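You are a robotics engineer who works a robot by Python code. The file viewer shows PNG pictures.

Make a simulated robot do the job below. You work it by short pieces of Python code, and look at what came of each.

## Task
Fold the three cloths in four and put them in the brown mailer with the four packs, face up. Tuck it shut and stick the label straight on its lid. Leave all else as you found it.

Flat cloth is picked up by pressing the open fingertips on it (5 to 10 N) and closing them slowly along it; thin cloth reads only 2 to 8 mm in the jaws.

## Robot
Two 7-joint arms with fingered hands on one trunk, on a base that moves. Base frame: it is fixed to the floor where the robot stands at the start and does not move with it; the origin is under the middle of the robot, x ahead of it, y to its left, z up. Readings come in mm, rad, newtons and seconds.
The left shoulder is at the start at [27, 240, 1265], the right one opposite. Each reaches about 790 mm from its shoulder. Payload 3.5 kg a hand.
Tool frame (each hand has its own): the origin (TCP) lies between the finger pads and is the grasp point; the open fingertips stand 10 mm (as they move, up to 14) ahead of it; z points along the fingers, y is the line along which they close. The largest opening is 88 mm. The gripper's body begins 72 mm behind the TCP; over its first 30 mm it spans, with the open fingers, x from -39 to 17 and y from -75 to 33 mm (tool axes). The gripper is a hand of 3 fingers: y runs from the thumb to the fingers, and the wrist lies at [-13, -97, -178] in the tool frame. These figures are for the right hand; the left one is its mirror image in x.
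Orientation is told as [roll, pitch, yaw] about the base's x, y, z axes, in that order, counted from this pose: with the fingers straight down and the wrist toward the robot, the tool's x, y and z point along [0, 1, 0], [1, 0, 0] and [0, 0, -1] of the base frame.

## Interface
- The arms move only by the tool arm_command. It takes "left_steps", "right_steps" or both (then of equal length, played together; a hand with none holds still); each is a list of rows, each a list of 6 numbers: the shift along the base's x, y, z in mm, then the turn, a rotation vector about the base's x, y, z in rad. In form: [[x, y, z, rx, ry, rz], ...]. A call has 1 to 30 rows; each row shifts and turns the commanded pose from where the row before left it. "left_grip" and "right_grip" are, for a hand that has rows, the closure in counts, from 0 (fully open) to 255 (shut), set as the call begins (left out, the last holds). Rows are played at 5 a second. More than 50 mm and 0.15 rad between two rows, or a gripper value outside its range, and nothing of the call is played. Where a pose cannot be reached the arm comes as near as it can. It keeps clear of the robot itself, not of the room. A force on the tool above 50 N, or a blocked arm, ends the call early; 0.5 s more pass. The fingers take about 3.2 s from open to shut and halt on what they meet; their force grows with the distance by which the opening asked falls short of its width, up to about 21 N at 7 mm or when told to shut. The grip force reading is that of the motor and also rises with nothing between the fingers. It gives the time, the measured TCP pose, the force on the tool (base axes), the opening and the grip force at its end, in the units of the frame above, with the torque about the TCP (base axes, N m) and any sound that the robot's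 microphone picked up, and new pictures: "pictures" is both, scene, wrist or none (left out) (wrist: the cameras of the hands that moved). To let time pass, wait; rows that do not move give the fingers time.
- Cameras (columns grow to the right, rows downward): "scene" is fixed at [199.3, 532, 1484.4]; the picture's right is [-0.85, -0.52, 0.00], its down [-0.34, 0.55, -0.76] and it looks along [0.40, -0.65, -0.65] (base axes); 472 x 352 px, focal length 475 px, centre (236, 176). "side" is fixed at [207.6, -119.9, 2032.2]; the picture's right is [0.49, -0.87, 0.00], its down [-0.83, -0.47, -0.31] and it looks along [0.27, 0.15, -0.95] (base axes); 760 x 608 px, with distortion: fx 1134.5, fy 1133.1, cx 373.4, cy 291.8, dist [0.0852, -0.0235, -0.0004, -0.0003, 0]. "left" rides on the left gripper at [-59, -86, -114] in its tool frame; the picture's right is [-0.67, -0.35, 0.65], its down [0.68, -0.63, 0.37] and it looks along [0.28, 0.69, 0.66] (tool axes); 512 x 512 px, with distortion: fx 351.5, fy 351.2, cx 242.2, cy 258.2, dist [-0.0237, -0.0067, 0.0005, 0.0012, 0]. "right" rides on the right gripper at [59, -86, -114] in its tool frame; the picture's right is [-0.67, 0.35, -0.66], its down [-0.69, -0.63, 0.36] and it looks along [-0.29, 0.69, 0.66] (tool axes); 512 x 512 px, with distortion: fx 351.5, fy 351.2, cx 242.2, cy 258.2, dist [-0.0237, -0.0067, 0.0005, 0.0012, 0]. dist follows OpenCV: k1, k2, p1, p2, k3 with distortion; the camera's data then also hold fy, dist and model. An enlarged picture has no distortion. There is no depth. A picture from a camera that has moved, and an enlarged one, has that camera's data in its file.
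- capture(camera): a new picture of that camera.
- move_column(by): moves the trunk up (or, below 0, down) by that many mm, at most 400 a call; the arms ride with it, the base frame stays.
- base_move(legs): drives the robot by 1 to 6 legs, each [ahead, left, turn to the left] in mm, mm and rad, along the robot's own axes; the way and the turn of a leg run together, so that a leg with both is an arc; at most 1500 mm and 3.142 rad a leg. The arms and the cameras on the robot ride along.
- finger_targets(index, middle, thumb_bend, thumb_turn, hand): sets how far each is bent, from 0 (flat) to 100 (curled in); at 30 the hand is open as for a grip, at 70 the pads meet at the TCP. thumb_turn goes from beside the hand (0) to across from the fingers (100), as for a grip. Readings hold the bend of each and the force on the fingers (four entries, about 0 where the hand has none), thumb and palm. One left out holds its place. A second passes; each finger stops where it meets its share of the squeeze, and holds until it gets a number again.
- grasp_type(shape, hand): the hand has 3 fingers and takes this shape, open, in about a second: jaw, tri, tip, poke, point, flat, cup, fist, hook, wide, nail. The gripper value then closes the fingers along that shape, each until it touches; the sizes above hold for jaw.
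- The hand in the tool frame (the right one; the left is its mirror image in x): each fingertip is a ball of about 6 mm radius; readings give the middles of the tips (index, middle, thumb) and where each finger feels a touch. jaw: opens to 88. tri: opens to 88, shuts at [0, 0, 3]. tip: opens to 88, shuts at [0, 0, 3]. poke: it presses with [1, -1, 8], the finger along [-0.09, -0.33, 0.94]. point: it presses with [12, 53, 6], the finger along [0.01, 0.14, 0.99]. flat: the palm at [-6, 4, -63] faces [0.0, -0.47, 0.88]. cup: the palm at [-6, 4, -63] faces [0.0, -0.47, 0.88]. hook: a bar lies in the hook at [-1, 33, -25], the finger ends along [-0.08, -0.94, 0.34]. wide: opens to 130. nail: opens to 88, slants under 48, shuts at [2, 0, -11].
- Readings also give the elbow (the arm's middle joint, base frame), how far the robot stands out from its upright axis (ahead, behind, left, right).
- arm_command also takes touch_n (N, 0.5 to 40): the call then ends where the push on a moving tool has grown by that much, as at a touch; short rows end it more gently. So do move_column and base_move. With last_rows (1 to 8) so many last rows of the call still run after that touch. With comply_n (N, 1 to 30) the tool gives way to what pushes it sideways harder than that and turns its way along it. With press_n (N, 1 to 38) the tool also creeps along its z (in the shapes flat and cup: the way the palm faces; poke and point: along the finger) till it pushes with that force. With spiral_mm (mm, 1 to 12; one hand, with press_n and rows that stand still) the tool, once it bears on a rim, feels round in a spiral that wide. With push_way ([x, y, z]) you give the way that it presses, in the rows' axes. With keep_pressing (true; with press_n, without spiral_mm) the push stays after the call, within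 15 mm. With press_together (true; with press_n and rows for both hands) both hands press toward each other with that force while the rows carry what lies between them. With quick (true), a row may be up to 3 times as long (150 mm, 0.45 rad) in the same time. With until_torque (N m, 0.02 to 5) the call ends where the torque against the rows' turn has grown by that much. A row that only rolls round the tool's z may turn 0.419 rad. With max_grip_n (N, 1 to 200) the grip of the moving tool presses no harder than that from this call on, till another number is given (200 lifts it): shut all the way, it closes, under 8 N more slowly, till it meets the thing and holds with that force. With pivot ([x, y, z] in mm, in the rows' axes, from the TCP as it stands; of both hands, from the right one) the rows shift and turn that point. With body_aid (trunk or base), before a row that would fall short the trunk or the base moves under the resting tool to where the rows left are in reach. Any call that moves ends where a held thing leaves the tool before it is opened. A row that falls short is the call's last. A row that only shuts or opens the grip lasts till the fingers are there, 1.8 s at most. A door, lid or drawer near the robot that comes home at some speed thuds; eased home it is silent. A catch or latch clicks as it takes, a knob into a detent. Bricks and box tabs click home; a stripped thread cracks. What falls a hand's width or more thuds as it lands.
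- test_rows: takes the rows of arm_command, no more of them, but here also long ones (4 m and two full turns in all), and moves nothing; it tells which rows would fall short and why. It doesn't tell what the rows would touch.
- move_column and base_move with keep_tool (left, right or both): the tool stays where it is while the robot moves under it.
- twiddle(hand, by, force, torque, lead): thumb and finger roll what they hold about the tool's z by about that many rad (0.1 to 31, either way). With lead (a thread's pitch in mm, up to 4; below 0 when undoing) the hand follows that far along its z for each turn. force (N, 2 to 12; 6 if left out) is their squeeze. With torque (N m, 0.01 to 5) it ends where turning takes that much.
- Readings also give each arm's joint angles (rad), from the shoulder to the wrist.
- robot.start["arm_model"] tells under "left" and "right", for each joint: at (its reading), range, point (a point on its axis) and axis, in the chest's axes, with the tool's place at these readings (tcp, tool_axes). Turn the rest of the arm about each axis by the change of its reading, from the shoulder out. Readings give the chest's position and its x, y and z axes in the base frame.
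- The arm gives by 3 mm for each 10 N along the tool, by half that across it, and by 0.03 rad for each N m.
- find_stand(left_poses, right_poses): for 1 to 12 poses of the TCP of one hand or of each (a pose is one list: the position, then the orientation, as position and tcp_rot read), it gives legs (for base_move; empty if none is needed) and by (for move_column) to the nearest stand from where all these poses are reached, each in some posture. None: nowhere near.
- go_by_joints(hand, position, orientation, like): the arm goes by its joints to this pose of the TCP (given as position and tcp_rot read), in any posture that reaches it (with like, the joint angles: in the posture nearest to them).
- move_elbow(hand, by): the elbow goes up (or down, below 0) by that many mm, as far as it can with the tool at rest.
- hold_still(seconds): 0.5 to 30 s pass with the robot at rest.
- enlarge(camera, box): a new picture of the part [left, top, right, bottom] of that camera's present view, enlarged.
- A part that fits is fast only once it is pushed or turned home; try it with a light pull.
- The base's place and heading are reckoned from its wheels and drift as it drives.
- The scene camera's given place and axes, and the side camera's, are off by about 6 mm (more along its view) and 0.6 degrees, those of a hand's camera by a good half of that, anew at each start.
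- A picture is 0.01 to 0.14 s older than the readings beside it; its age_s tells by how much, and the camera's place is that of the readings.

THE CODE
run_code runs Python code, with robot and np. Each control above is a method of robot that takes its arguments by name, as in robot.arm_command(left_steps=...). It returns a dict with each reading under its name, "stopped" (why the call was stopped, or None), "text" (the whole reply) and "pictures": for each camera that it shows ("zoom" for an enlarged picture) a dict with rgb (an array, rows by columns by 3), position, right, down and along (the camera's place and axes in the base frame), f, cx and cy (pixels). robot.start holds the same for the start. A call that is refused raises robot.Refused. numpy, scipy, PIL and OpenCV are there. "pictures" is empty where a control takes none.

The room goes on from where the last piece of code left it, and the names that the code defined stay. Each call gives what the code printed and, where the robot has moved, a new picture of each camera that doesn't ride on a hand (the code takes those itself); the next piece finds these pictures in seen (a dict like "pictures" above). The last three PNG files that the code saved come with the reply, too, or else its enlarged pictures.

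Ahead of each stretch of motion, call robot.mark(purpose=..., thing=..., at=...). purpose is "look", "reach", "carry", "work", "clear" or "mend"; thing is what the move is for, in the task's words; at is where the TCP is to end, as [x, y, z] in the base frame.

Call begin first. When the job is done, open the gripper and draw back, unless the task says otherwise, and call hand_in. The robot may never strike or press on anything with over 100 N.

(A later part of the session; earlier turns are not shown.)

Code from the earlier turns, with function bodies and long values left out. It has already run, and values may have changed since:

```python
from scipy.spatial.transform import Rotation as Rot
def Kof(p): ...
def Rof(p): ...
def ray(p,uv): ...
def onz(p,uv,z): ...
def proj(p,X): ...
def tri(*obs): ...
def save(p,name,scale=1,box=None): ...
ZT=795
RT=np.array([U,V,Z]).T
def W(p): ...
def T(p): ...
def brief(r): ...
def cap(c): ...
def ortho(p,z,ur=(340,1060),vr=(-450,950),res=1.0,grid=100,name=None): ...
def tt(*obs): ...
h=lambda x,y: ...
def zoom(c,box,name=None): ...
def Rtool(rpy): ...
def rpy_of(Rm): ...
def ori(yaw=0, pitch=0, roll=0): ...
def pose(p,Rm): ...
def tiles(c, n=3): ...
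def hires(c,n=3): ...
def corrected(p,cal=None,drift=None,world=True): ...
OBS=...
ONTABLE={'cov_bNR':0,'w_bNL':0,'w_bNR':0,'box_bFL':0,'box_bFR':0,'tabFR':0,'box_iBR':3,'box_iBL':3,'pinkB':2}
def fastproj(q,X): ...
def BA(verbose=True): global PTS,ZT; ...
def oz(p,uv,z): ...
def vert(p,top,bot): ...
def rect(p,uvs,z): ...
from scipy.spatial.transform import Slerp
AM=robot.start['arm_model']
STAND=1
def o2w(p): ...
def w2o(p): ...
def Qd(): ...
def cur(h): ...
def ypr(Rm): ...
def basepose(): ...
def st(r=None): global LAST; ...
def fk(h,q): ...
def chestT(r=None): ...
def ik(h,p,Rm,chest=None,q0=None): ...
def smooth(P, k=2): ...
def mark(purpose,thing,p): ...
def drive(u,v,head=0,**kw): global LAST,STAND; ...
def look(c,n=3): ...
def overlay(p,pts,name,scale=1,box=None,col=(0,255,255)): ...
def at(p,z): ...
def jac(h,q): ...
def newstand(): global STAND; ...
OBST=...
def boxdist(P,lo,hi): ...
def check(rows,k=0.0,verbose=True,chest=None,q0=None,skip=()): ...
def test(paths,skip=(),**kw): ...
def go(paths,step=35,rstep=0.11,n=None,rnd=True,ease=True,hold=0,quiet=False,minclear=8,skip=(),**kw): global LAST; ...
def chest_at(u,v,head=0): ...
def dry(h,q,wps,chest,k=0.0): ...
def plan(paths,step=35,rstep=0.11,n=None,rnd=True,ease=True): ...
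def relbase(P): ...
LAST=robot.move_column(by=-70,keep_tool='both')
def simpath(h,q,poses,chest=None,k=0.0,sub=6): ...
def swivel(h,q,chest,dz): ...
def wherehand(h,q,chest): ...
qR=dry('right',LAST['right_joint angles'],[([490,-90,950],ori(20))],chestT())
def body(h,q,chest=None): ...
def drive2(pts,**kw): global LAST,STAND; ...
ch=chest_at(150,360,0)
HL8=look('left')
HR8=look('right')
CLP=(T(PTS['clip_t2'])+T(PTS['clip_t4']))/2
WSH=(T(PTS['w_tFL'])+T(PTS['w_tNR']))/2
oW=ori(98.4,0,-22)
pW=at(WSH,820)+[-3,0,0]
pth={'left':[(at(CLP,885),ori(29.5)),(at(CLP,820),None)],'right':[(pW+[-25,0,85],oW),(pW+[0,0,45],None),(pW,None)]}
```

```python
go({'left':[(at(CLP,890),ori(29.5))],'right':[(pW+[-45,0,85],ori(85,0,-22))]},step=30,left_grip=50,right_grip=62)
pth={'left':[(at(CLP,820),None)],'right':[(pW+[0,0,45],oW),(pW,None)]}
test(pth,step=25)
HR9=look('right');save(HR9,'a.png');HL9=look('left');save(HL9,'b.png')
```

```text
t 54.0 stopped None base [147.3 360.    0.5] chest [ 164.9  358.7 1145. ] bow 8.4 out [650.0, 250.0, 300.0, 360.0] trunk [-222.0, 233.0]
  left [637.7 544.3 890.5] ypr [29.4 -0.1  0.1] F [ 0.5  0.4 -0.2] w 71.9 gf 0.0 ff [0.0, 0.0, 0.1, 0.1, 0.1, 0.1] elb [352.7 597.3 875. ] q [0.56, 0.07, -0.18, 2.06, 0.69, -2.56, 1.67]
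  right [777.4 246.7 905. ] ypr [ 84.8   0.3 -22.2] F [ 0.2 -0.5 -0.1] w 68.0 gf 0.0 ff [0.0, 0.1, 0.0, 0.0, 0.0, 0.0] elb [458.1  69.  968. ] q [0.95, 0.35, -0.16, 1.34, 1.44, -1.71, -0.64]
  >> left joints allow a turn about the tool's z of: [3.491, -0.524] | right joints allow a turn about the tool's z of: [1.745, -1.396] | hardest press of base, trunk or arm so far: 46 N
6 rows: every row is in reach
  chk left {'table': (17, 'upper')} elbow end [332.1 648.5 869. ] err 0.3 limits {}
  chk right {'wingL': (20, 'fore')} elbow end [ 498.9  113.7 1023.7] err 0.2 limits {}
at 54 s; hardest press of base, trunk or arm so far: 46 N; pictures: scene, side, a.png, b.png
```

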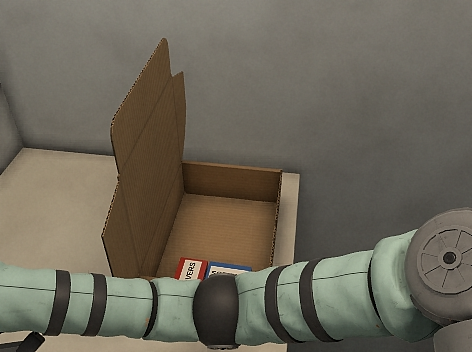

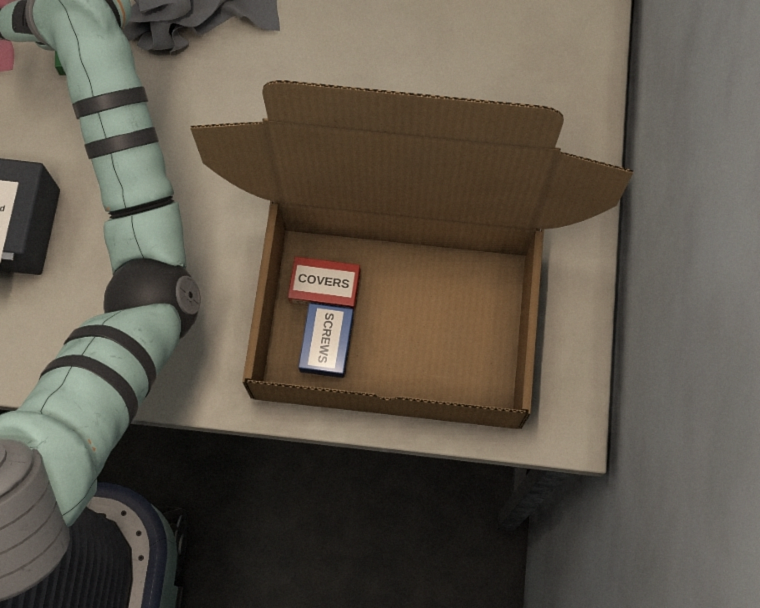

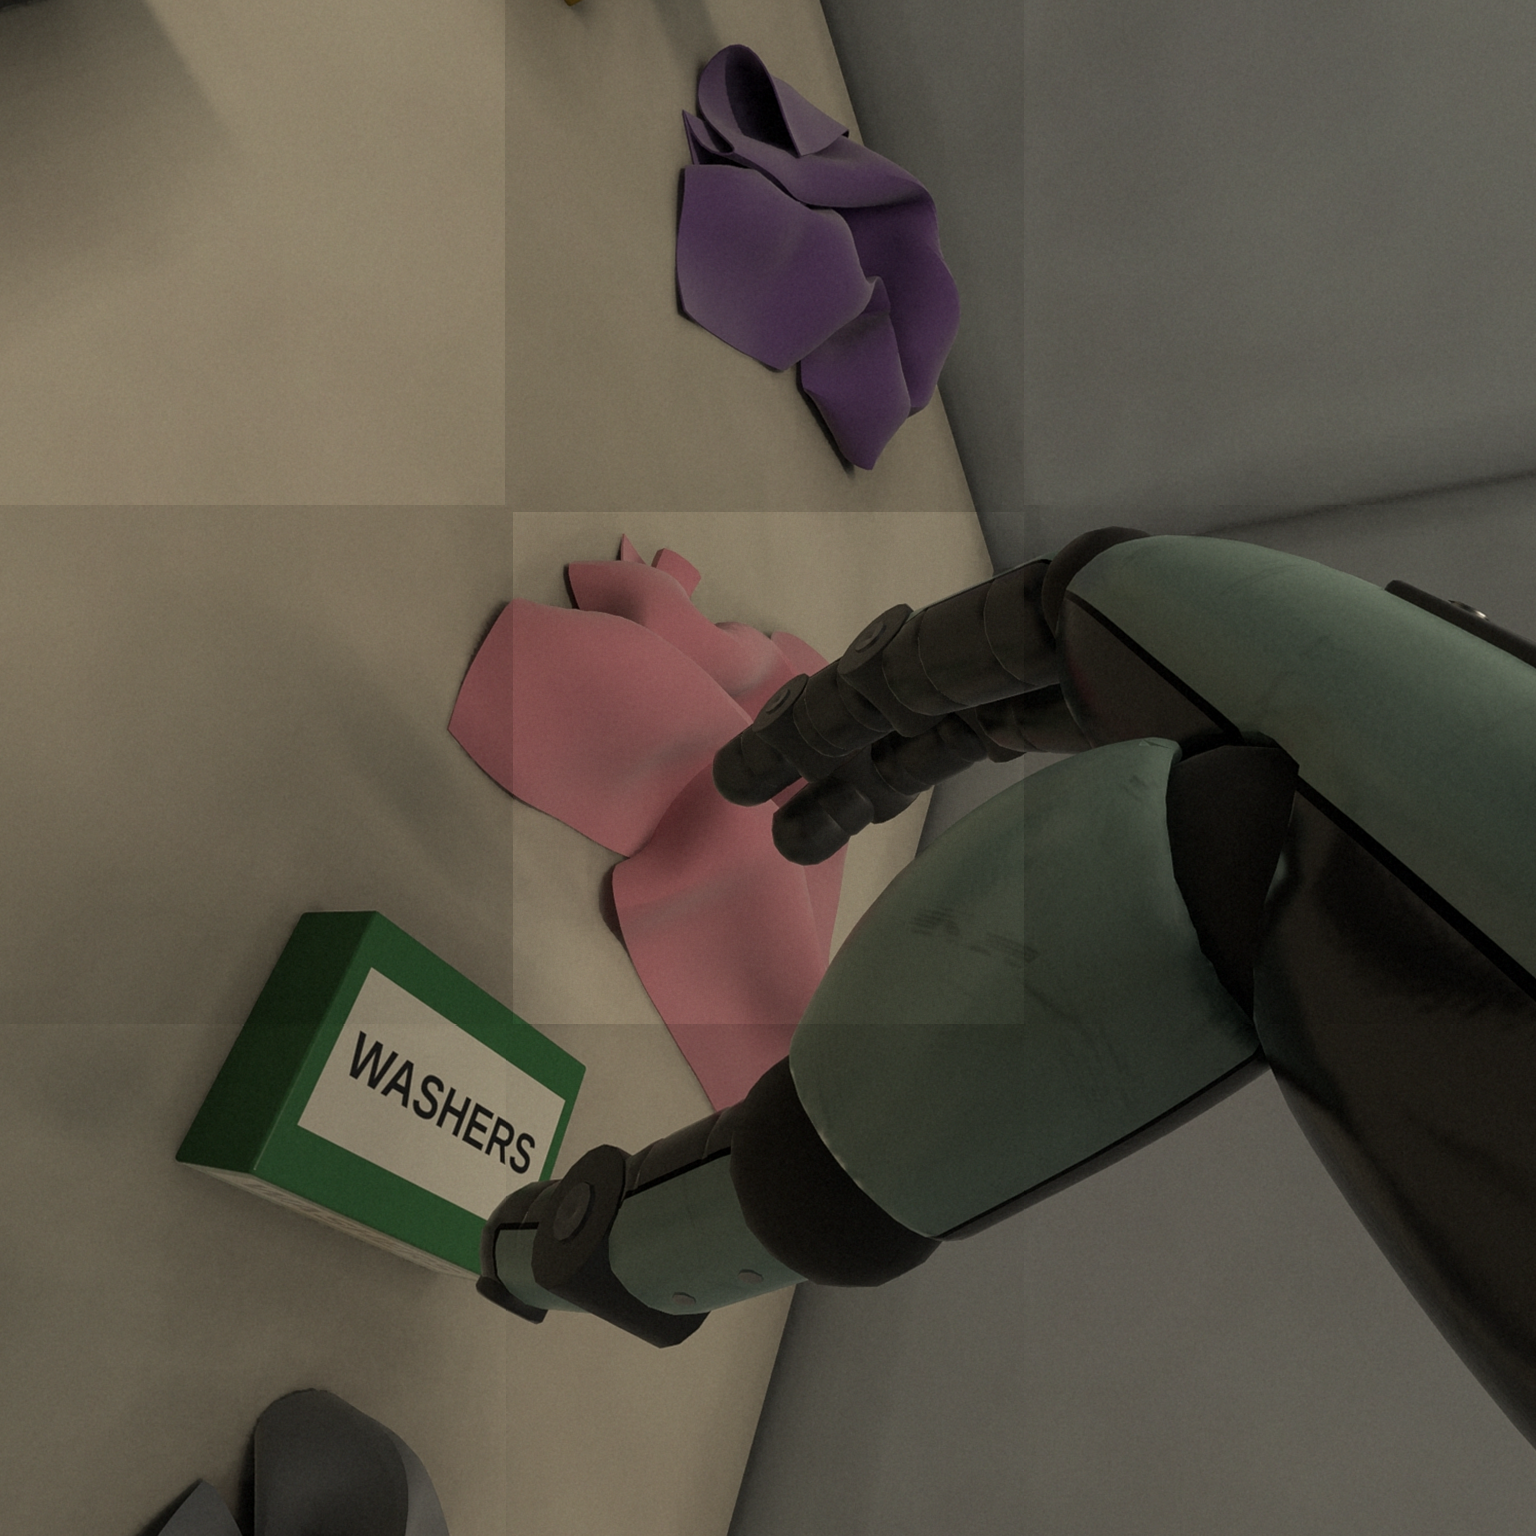

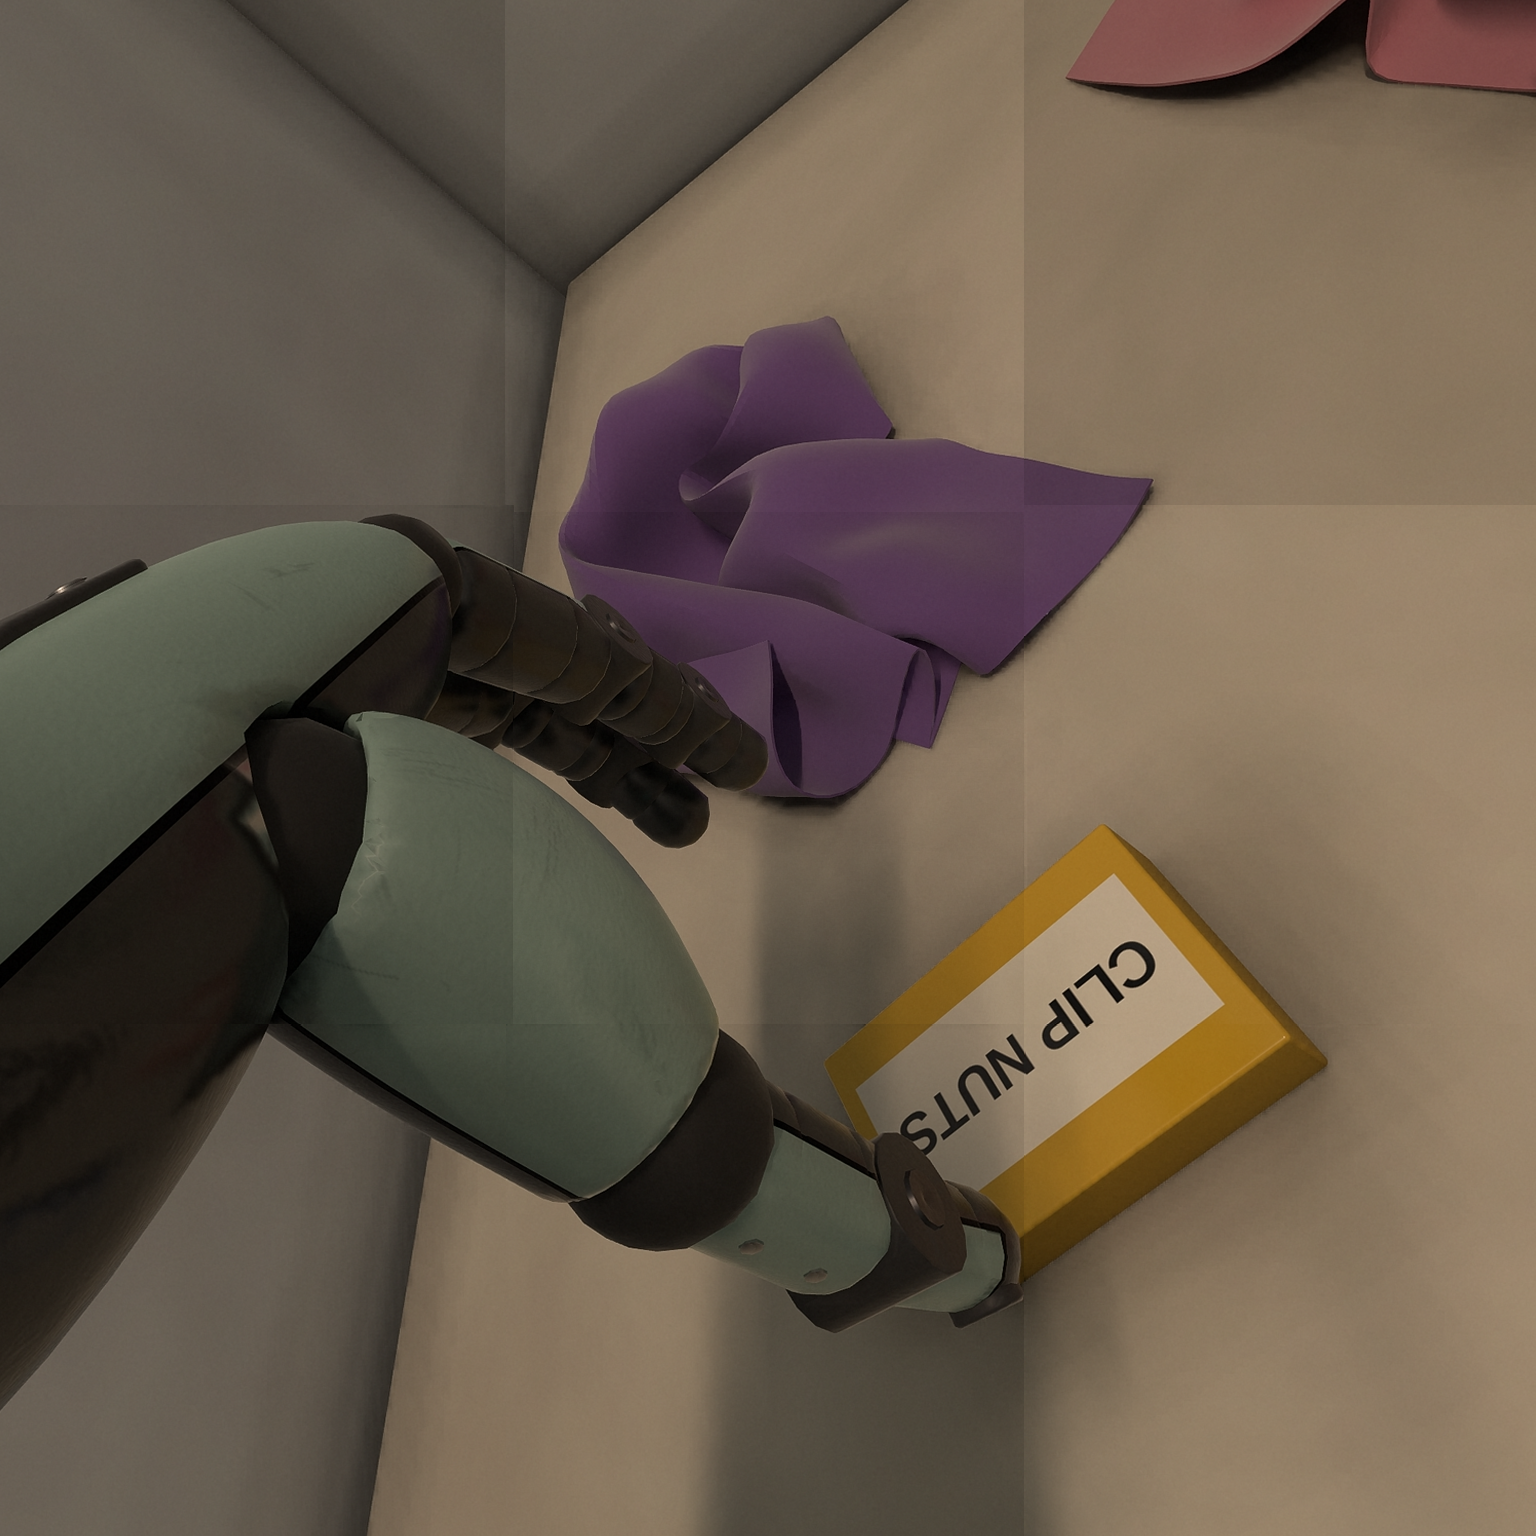

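```python
for n,uv in dict(w_tFL=(586,1067),w_tNL=(378,911),w_bNL=(302,913),w_bNR=(176,1159),w_tNR=(254,1174),pinkC=(448,729),pinkD=(624,534),purp1=(679,313),purp3=(683,110),purp2=(800,155)).items(): OBS[n].append((HR9,uv))
for n,uv in dict(pinkA=(1066,78),purp1=(1153,480),purp2=(769,641),purp3=(932,748),clip_t1=(1105,823),clip_b2=(1328,1061),clip_t4=(826,1062),tabBL=(568,283)).items(): OBS[n].append((HL9,uv))
BA(False)
CLP=(T(PTS['clip_t2'])+T(PTS['clip_t4']))/2;WSH=(T(PTS['w_tFL'])+T(PTS['w_tNR']))/2;print(CLP,WSH)
pW=at(WSH,ZT+15)+[-2,0,0]
go({'left':[(at(CLP,ZT+14),None)],'right':[(pW+[0,0,45],oW),(pW,None)]},step=25)
go({'left':[(None,None)],'right':[(None,None)]},n=1,hold=4,left_grip=170,right_grip=170,max_grip_n=7)
save(look('right',1),'a.png',2);save(look('left',1),'b.png',2)
```

```text
ZT 805.4257969351954 +- 1.4132824338343561 cost 93.77237972307137
left [-0.11, 0.38, 0.07] [-4.9  1.9  4.8]
right [0.22, 0.09, 0.03] [3.  1.3 6.8]
side [-0.25, 0.36, -0.67] [-2.2  1.4 -3.6]
scene [-0.13, -0.09, -0.37] [-0.5  0.4 -1.7]
drift 1 [ 4.1 -2.7] 0.31037388745730604
drift 2 [ 3.7 -0.7] 0.25005504179688753
drift 3 [ 5.2 -0.7] 0.19447472928281592
drift 4 [ 2.9 -2.5] -0.044905389229329976
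drift 5 [ 3.1 -1.4] 0.0028528567013609107
[637.6 545.7 826.1] [826.1 247.2 826. ]
t 56.2 stopped None base [147.4 360.1   0.5] chest [ 165.3  359.2 1144.4] bow 8.5 out [690.0, 250.0, 360.0, 310.0] trunk [-222.0, 233.0]
  left [637.2 546.8 818.5] ypr [29.3 -0.1  0.1] F [ 0.5 -0.2  2.2] w 71.9 gf 0.0 ff [0.0, 0.0, 0.0, 0.0, 0.0, 0.0] elb [329.5 651.1 868. ] q [0.47, 0.25, -0.34, 1.96, 0.61, -2.24, 1.7]
  right [825.1 247.3 820.8] ypr [ 98.5  -0.3 -21.6] F [ 1.4  1.  -0.1] w 68.0 gf 0.1 ff [0.0, 0.0, 0.1, 0.1, 0.1, 0.0] elb [ 498.2  115.8 1027. ] q [1.21, 0.26, -0.11, 0.53, 1.49, -1.5, -1.39]
  >> left joints allow a turn about the tool's z of: [5.585, -0.698] | right joints allow a turn about the tool's z of: [1.92, 0.0] | hardest press of base, trunk or arm so far: 46 N
t 58.4 stopped None base [147.4 360.1   0.5] chest [ 165.6  359.2 1144.4] bow 8.5 out [690.0, 250.0, 360.0, 310.0] trunk [-222.0, 233.0]
  left [637.3 546.6 818.6] ypr [29.3 -0.1  0.1] F [ 0.5 -0.3  2.2] w 44.6 gf 6.7 ff [4.0, 2.8, 0.0, 0.1, 6.8, 0.0] elb [329.1 650.2 868. ] q [0.47, 0.25, -0.34, 1.96, 0.61, -2.24, 1.7]
  right [825.1 247.1 820.3] ypr [ 98.5  -0.3 -21.6] F [ 1.3  0.8 -0.5] w 44.9 gf 6.9 ff [3.8, 3.1, 0.0, 0.1, 6.8, 0.1] elb [ 498.2  115.8 1027. ] q [1.2, 0.26, -0.11, 0.53, 1.49, -1.5, -1.39]
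  >> left joints allow a turn about the tool's z of: [5.585, -0.698] | right joints allow a turn about the tool's z of: [1.92, 0.0] | hardest press of base, trunk or arm so far: 46 N
at 58 s; hardest press of base, trunk or arm so far: 46 N; pictures: scene, side, a.png, b.png
```

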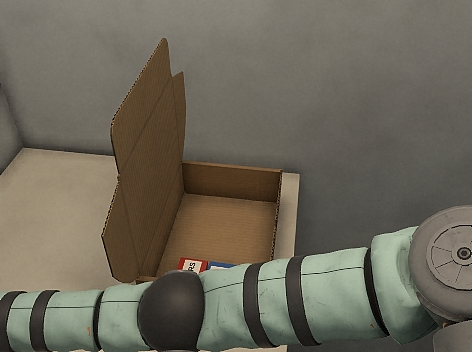

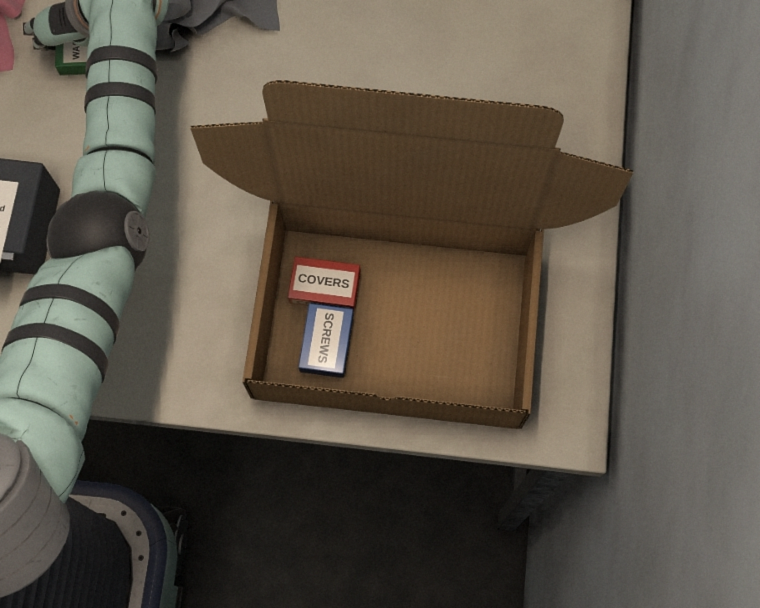

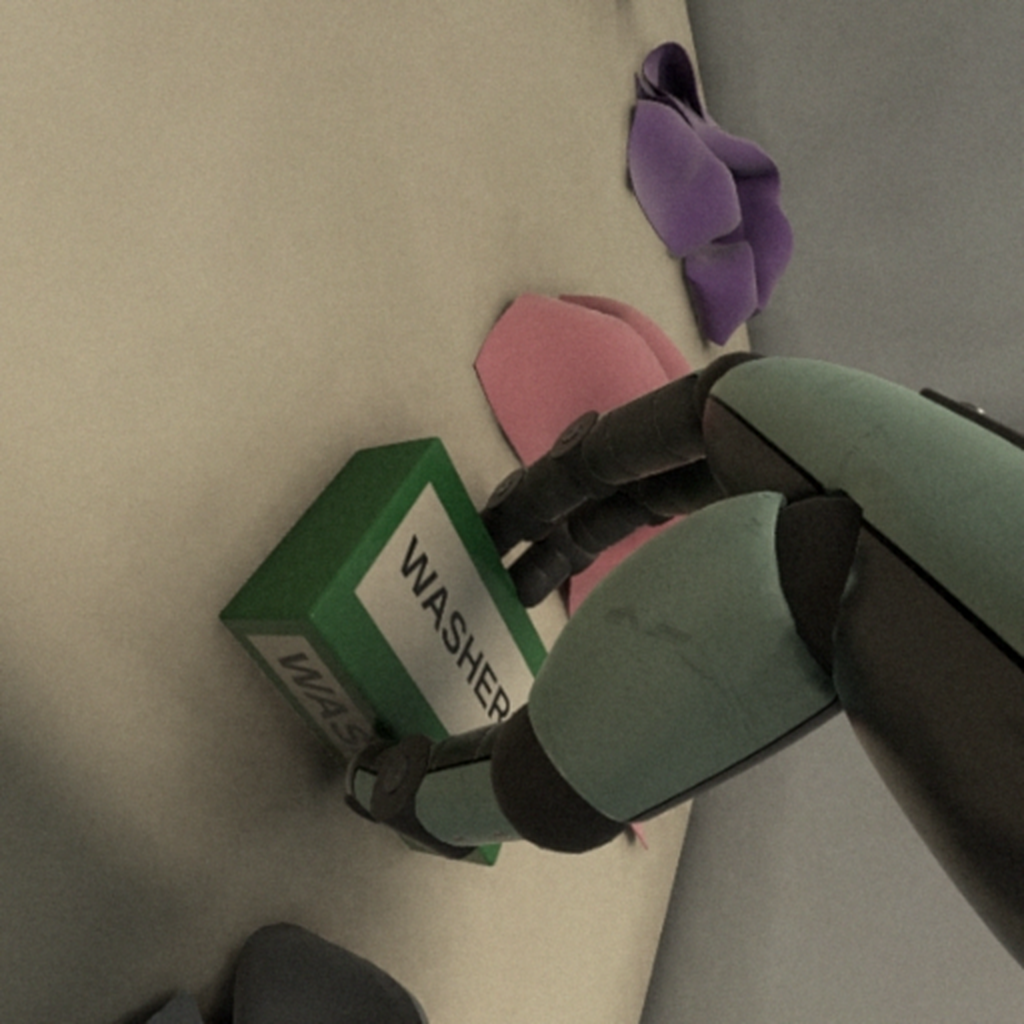

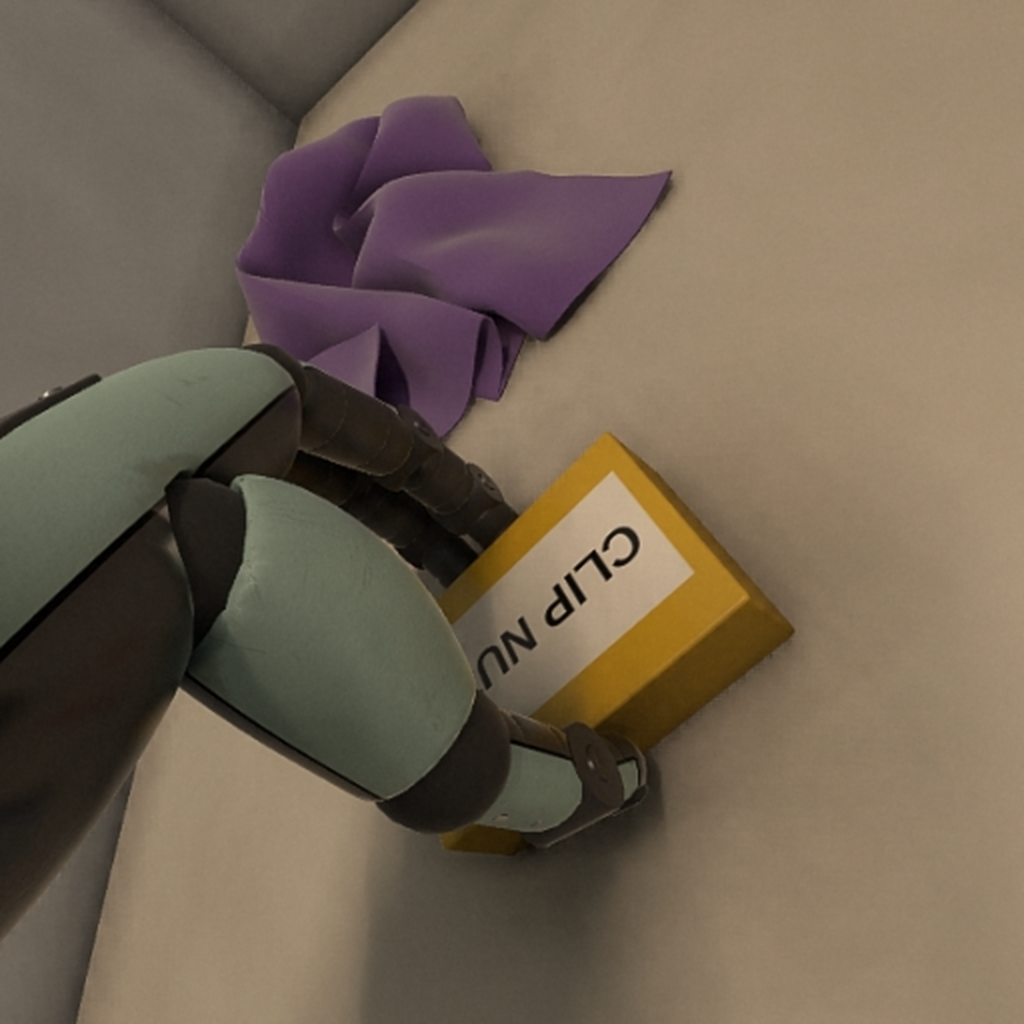

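```python
mark('carry','packs WASHERS and CLIP NUTS',[548,-86,845])
pl,_=cur('left');pr,_=cur('right')
pth={'left':[(at(pl,880),None),([630,545,945],ori(0))],'right':[(pr+[-10,0,70],None),([720,265,955],ori(70,0,-22)),([610,265,960],ori(25,0,-22))]}
test(pth)
rows=plan(pth)
```

```text
15 rows: every row is in reach
  chk left {'table': (16, 'upper')} elbow end [377.2 611.7 887.4] err 0.2 limits {}
  chk right {'table': (42, 'upper'), 'box': (39, 'upper'), 'wingL': (22, 'fore')} elbow end [399.4 131.7 900.7] err 0.2 limits {6: np.float64(0.06)}
at 58 s; hardest press of base, trunk or arm so far: 46 N; pictures: scene, side
```

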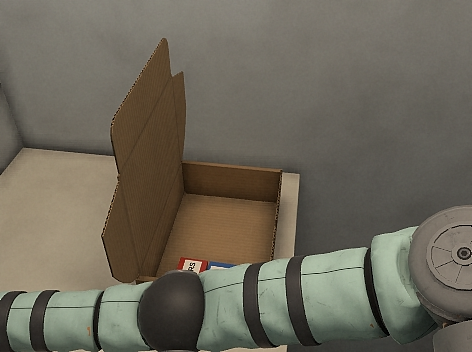

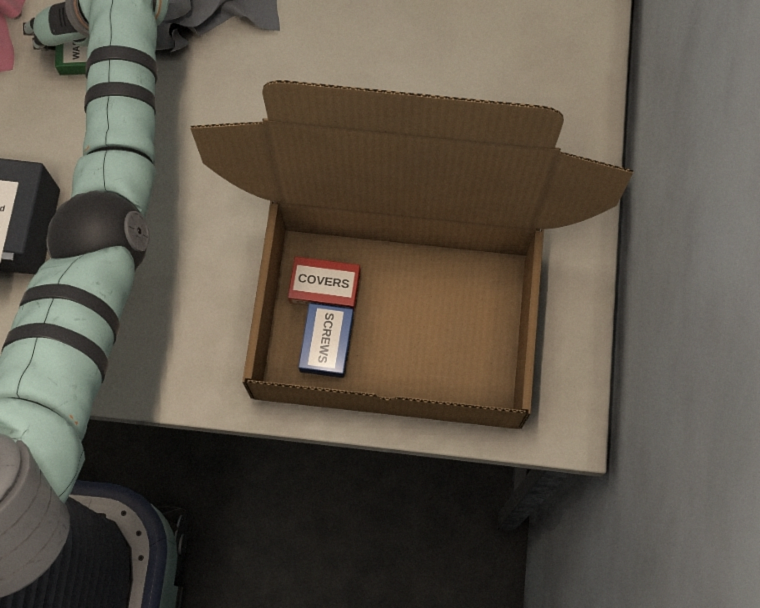

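```python
go(pth)
def drivecheck(pts,ns=6):
    b0=np.array(basepose());best={}
    for b in pts:
        b=np.array(b,float)
        for t in np.linspace(0,1,ns+1)[1:]:
            ch=chest_at(*(b0+(b-b0)*t))
            for h in ['left','right']:
                q=LAST[h+'_joint angles'];p,Rm,_=fk(h,q);p=ch[1]@p+ch[0];Rm=ch[1]@Rm
                for P,rad,nm in body(h,q,ch)+[(p+Rm@[0,45,-30],20,'fing'),(p+Rm@[0,-45,-30],15,'thumb'),(p,30,'tcp')]:
                    for on,(lo,hi) in OBST.items():
                        d=boxdist(P,lo,hi)-rad
                        if d<best.get(on,(1e9,))[0]: best[on]=(round(float(d)),h,nm)
        b0=b
    print('drive',{a:b for a,b in best.items() if b[0]<60});return min(v[0] for v in best.values())
w=drivecheck([(75,330,0),(60,110,-15)])
ch=chest_at(60,110,-15);wherehand('right',LAST['right_joint angles'],ch);wherehand('left',LAST['left_joint angles'],ch)
dry('right',LAST['right_joint angles'],[([545,-86,930],ori(-1,0,-21.6)),([548,-86,845],ori(-1,0,-21.6)),([535,-86,945],ori(0,0,-21.6)),([505,-235,955],ori(10))],ch)
dry('left',LAST['left_joint angles'],[([490,60,960],ori(-70)),([470,-95,935],ori(-91)),([470,-95,842],ori(-91))],ch)
if w>15: drive2([(75,330,0),(60,110,-15)])
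HR10=look('right');overlay(HR10,PTS,'a.png');HL10=look('left');overlay(HL10,PTS,'b.png')
```

```text
t 62.0 stopped None base [147.4 360.1   0.5] chest [ 164.8  359.5 1144.5] bow 8.4 out [540.0, 250.0, 350.0, 300.0] trunk [-222.0, 233.0]
  left [631.2 545.6 945.4] ypr [ 0.2 -0.  -0.5] F [-0.4 -0.5 -1.6] w 44.6 gf 6.6 ff [4.0, 2.9, 0.0, 0.0, 6.8, 0.0] elb [381.2 647.1 896. ] q [0.64, 0.24, -0.08, 2.18, 1.27, -2.66, 1.47]
  right [608.6 264.9 961.1] ypr [ 25.2   0.1 -22.4] F [ 2.4 -1.4 -2.3] w 44.9 gf 7.2 ff [3.8, 3.1, 0.0, 0.0, 6.8, 0.1] elb [398.5 129.9 902. ] q [0.73, 0.1, -0.4, 2.2, 1.17, -2.84, 1.25]
  >> left joints allow a turn about the tool's z of: [2.443, -0.873] | right joints allow a turn about the tool's z of: [1.047, -2.443] | hardest press of base, trunk or arm so far: 46 N
drive {'table': (37, 'left', 'upper'), 'disp': (34, 'left', 'tcp'), 'box': (45, 'right', 'tcp'), 'lid': (50, 'right', 'fing'), 'wingL': (40, 'right', 'fing')}
    right tcp [ 477.5 -104.6  963. ] ypr [  9.7   0.2 -22.4] elbow [ 242.3 -179.5  902. ]
    left tcp [574.1 159.6 947.3] ypr [-15.3   0.1  -0.4] elbow [363.5 323.7 896.1]
  right {'wallR': (57, 'upper'), 'box': (14, 'palm'), 'lid': (24, 'palm'), 'wingL': (36, 'palm')} elbows [[281.0, -199.0, 940.0], [262.0, -229.0, 932.0], [279.0, -192.0, 936.0], [208.0, -303.0, 934.0]] err 0.0 lim {6: np.float64(0.12)}
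  left {'table': (38, 'upper'), 'box': (17, 'palm')} elbows [[375.0, 296.0, 906.0], [348.0, 176.0, 930.0], [317.0, 200.0, 897.0]] err 0.0 lim {}
t 64.8 stopped None base [ 60.1 114.1 -15.3] chest [  76.8  106.6 1144.6] bow 8.4 out [540.0, 260.0, 340.0, 310.0] trunk [-222.0, 233.0]
  left [575.5 162.5 945.8] ypr [-15.2  -0.    0. ] F [-0.1  1.2 -1. ] w 44.6 gf 6.7 ff [4.0, 2.9, 0.0, 0.0, 6.8, 0.0] elb [362.4 326.8 896. ] q [0.64, 0.24, -0.08, 2.19, 1.27, -2.67, 1.47]
  right [ 479.9 -102.1  961.1] ypr [  9.9   0.2 -22.4] F [-1.4  1.3 -2.2] w 44.9 gf 6.3 ff [3.6, 3.3, 0.0, 0.0, 7.0, 0.0] elb [ 241.9 -176.   903. ] q [0.74, 0.1, -0.4, 2.2, 1.17, -2.84, 1.25]
  >> hardest press of base, trunk or arm so far: 46 N
at 65 s; hardest press of base, trunk or arm so far: 46 N; pictures: scene, side, a.png, b.png
```

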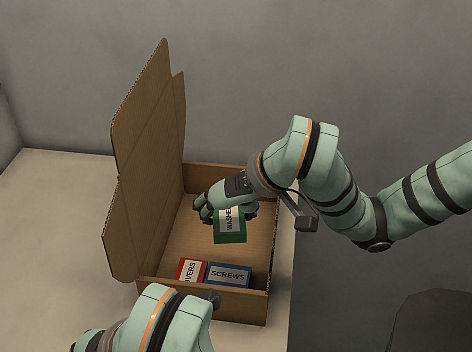

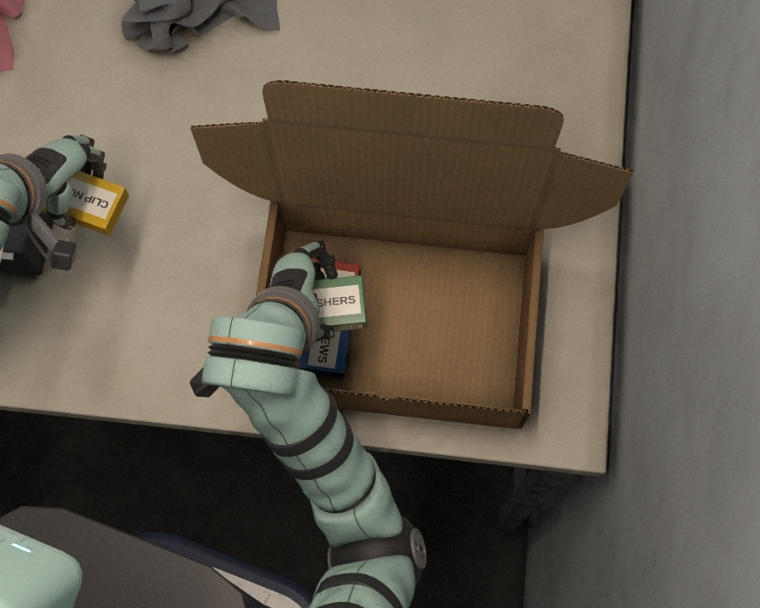

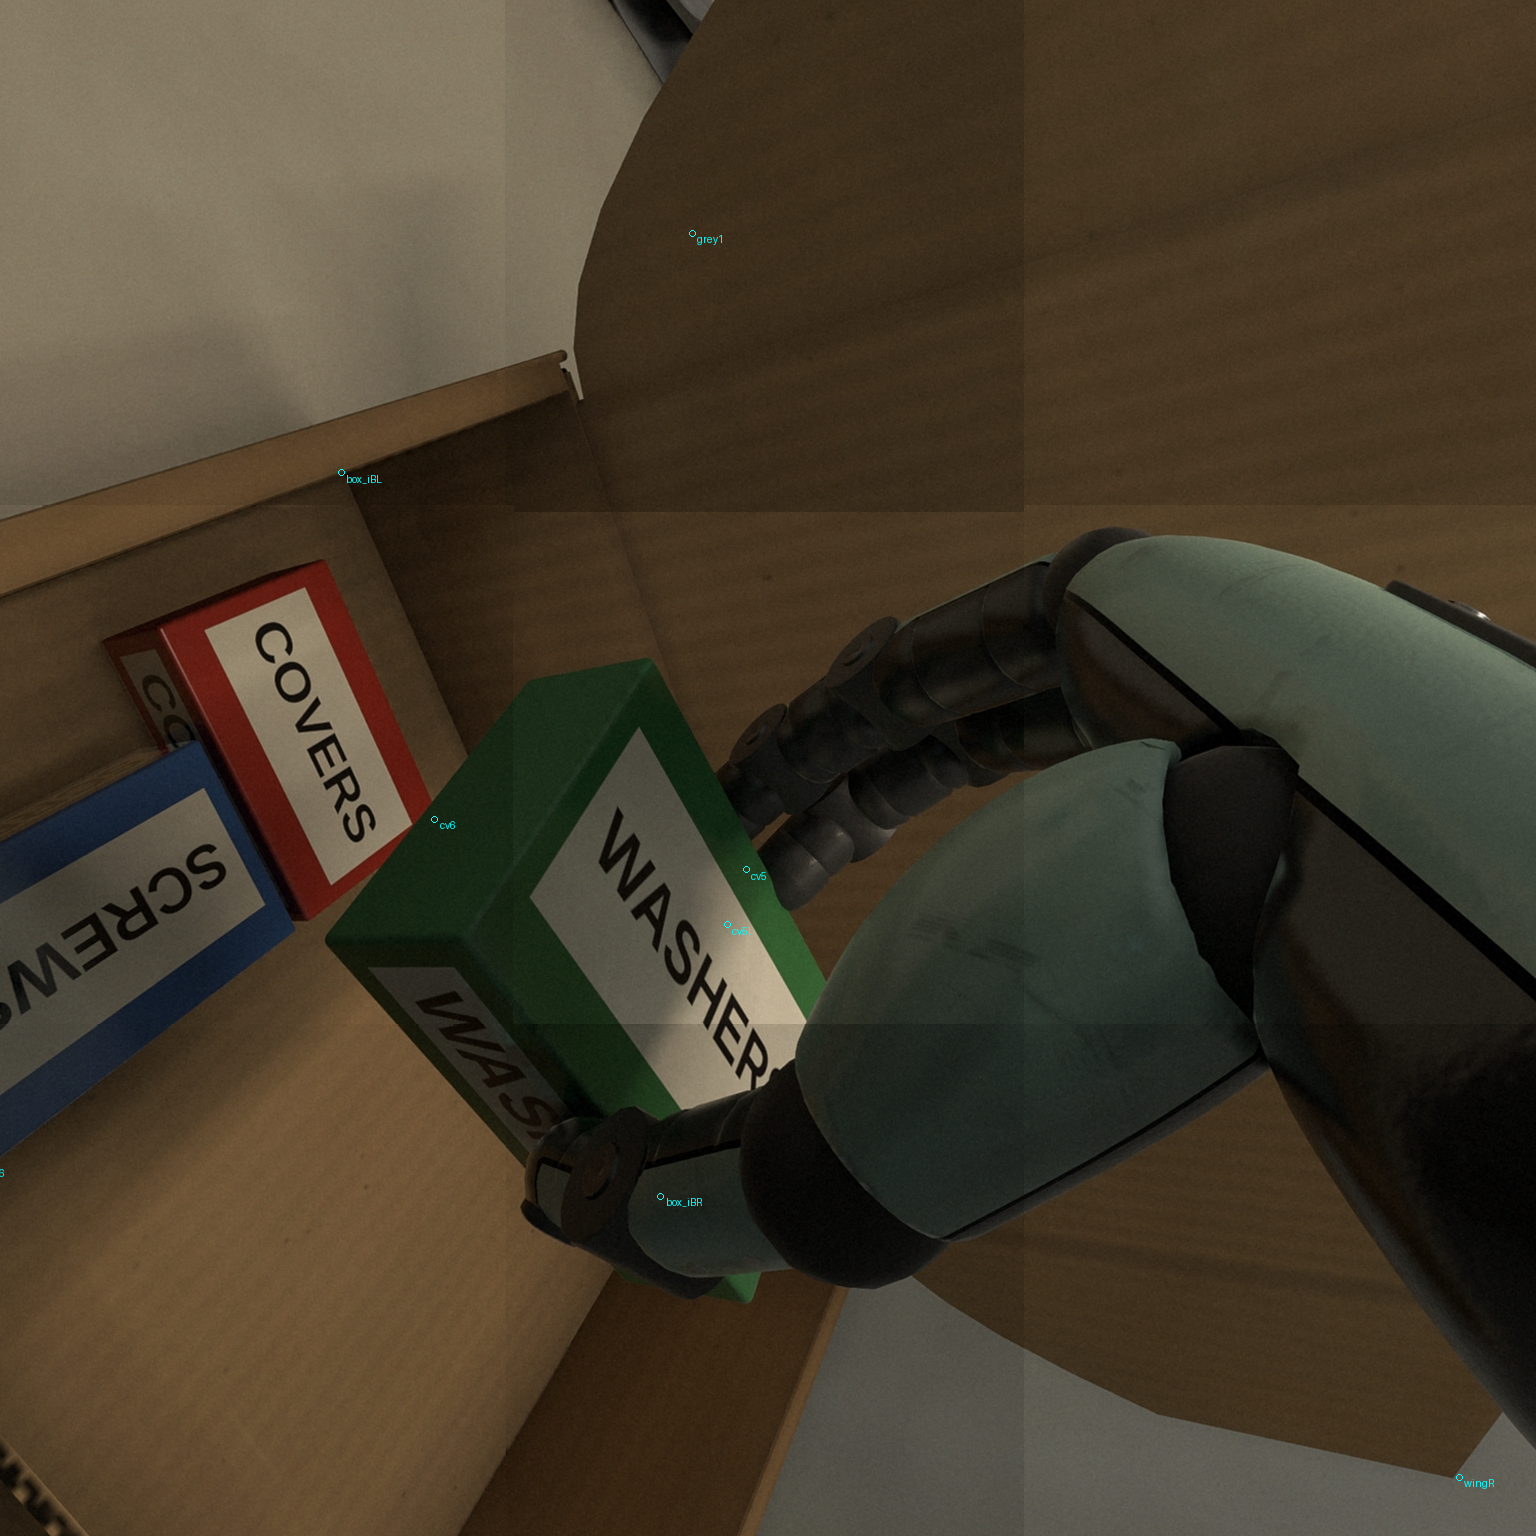

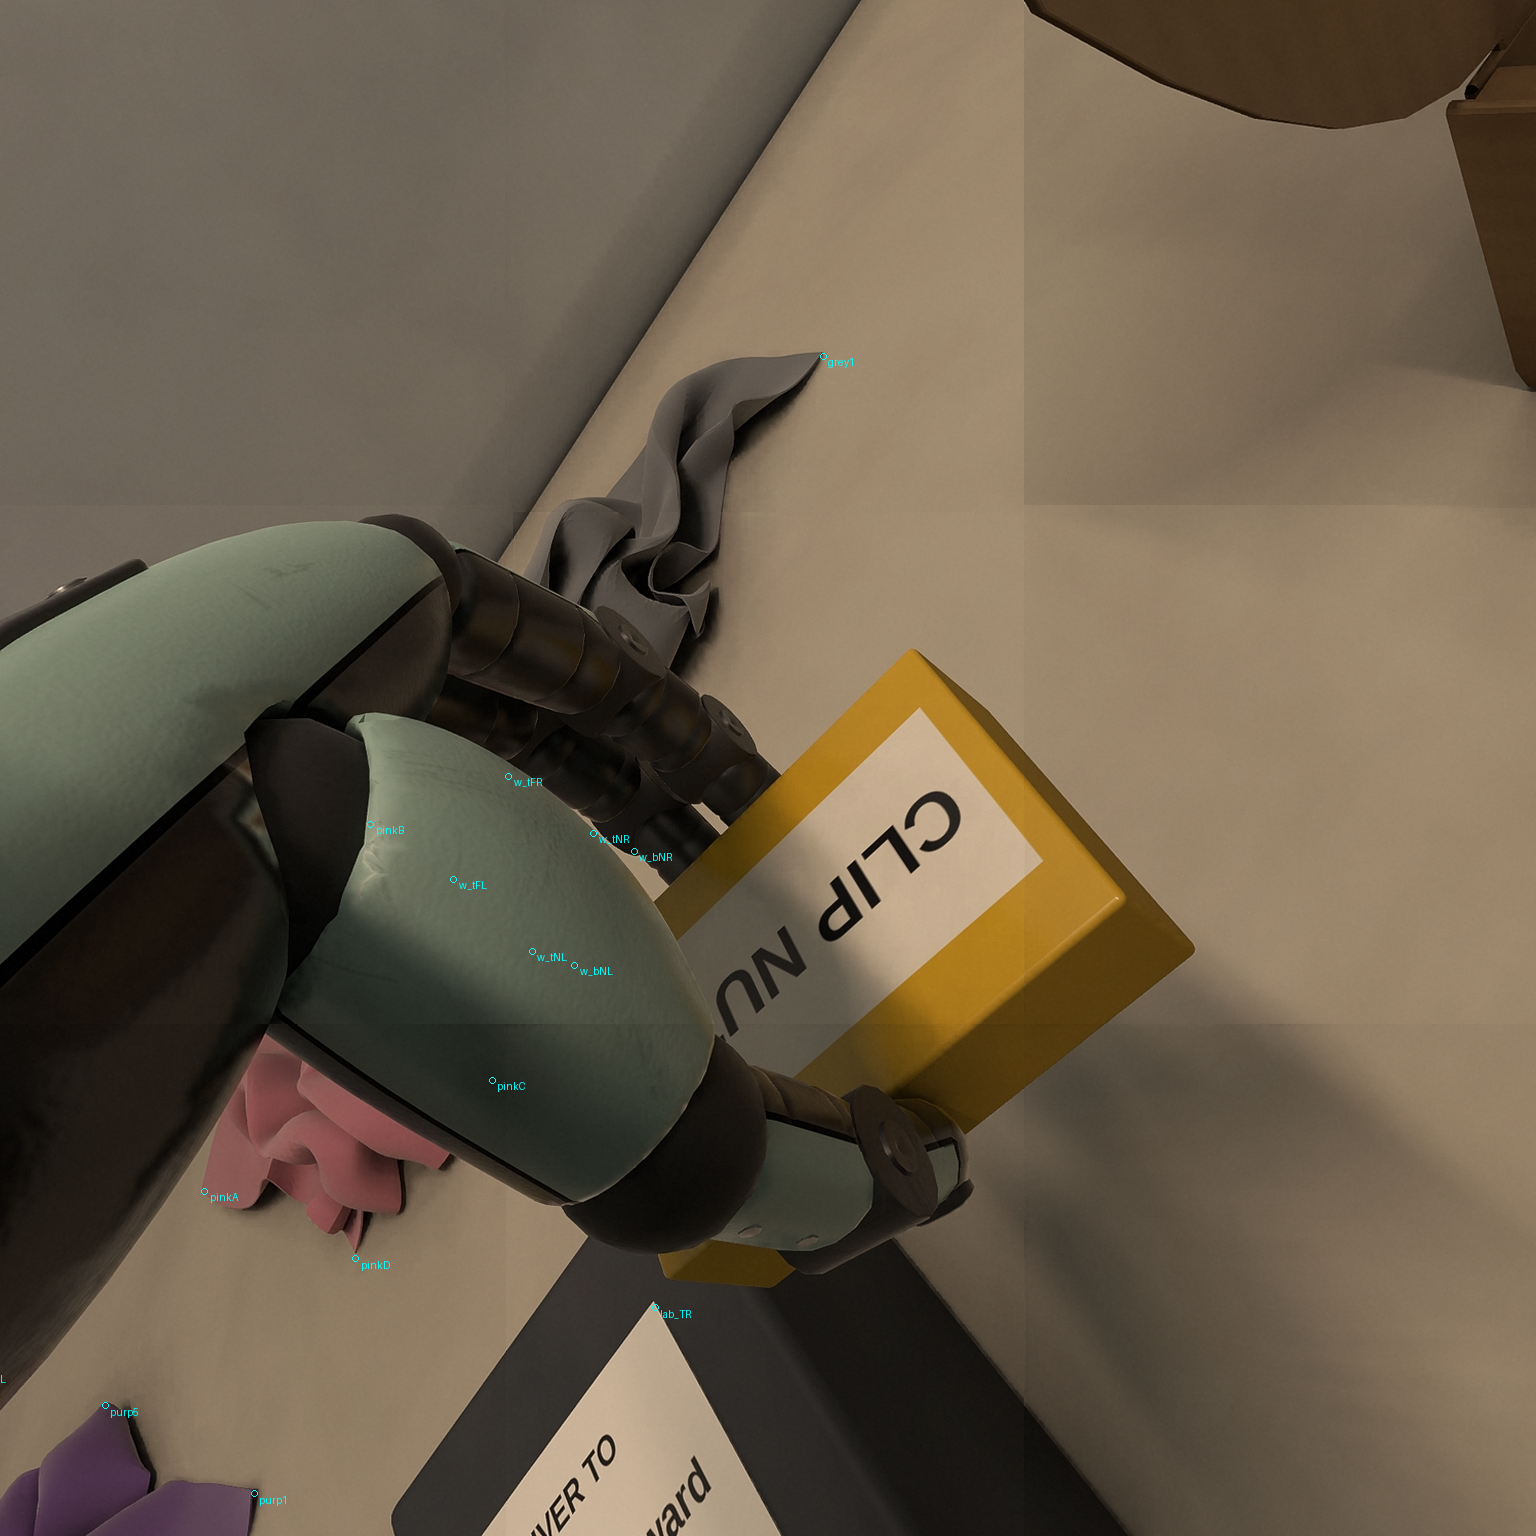

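```python
go({'right':[([543,-87,925],ori(-1,0,-21.6)),([544,-87,885],None),([544,-87,844],None)]},step=25,skip=('box',))
save(look('right',1),'a.png',1.5)
```

```text
t 66.7 stopped None base [ 60.1 114.2 -15.3] chest [  77.4  108.2 1144.3] bow 8.4 out [570.0, 260.0, 340.0, 340.0] trunk [-222.0, 233.0]
  left [575.7 164.  945.7] ypr [-15.1   0.1  -0.1] F [-0.5  0.4 -1.3] w 44.2 gf 7.1 ff [4.1, 2.9, 0.1, 0.0, 7.0, 0.0] elb [362.4 326.8 896. ] q [0.64, 0.24, -0.08, 2.19, 1.27, -2.67, 1.47]
  right [543.7 -85.7 844.8] ypr [ -0.9  -0.2 -21.5] F [ 0.  -0.4  2.4] w 44.9 gf 7.3 ff [3.6, 3.6, 0.0, 0.1, 6.6, 0.0] elb [ 257.6 -229.8  930. ] q [0.84, 0.32, -0.77, 1.78, 0.78, -2.13, 1.31]
  >> right joints allow a turn about the tool's z of: [1.047, -2.793] | hardest press of base, trunk or arm so far: 46 N
at 67 s; hardest press of base, trunk or arm so far: 46 N; pictures: scene, side, a.png
```

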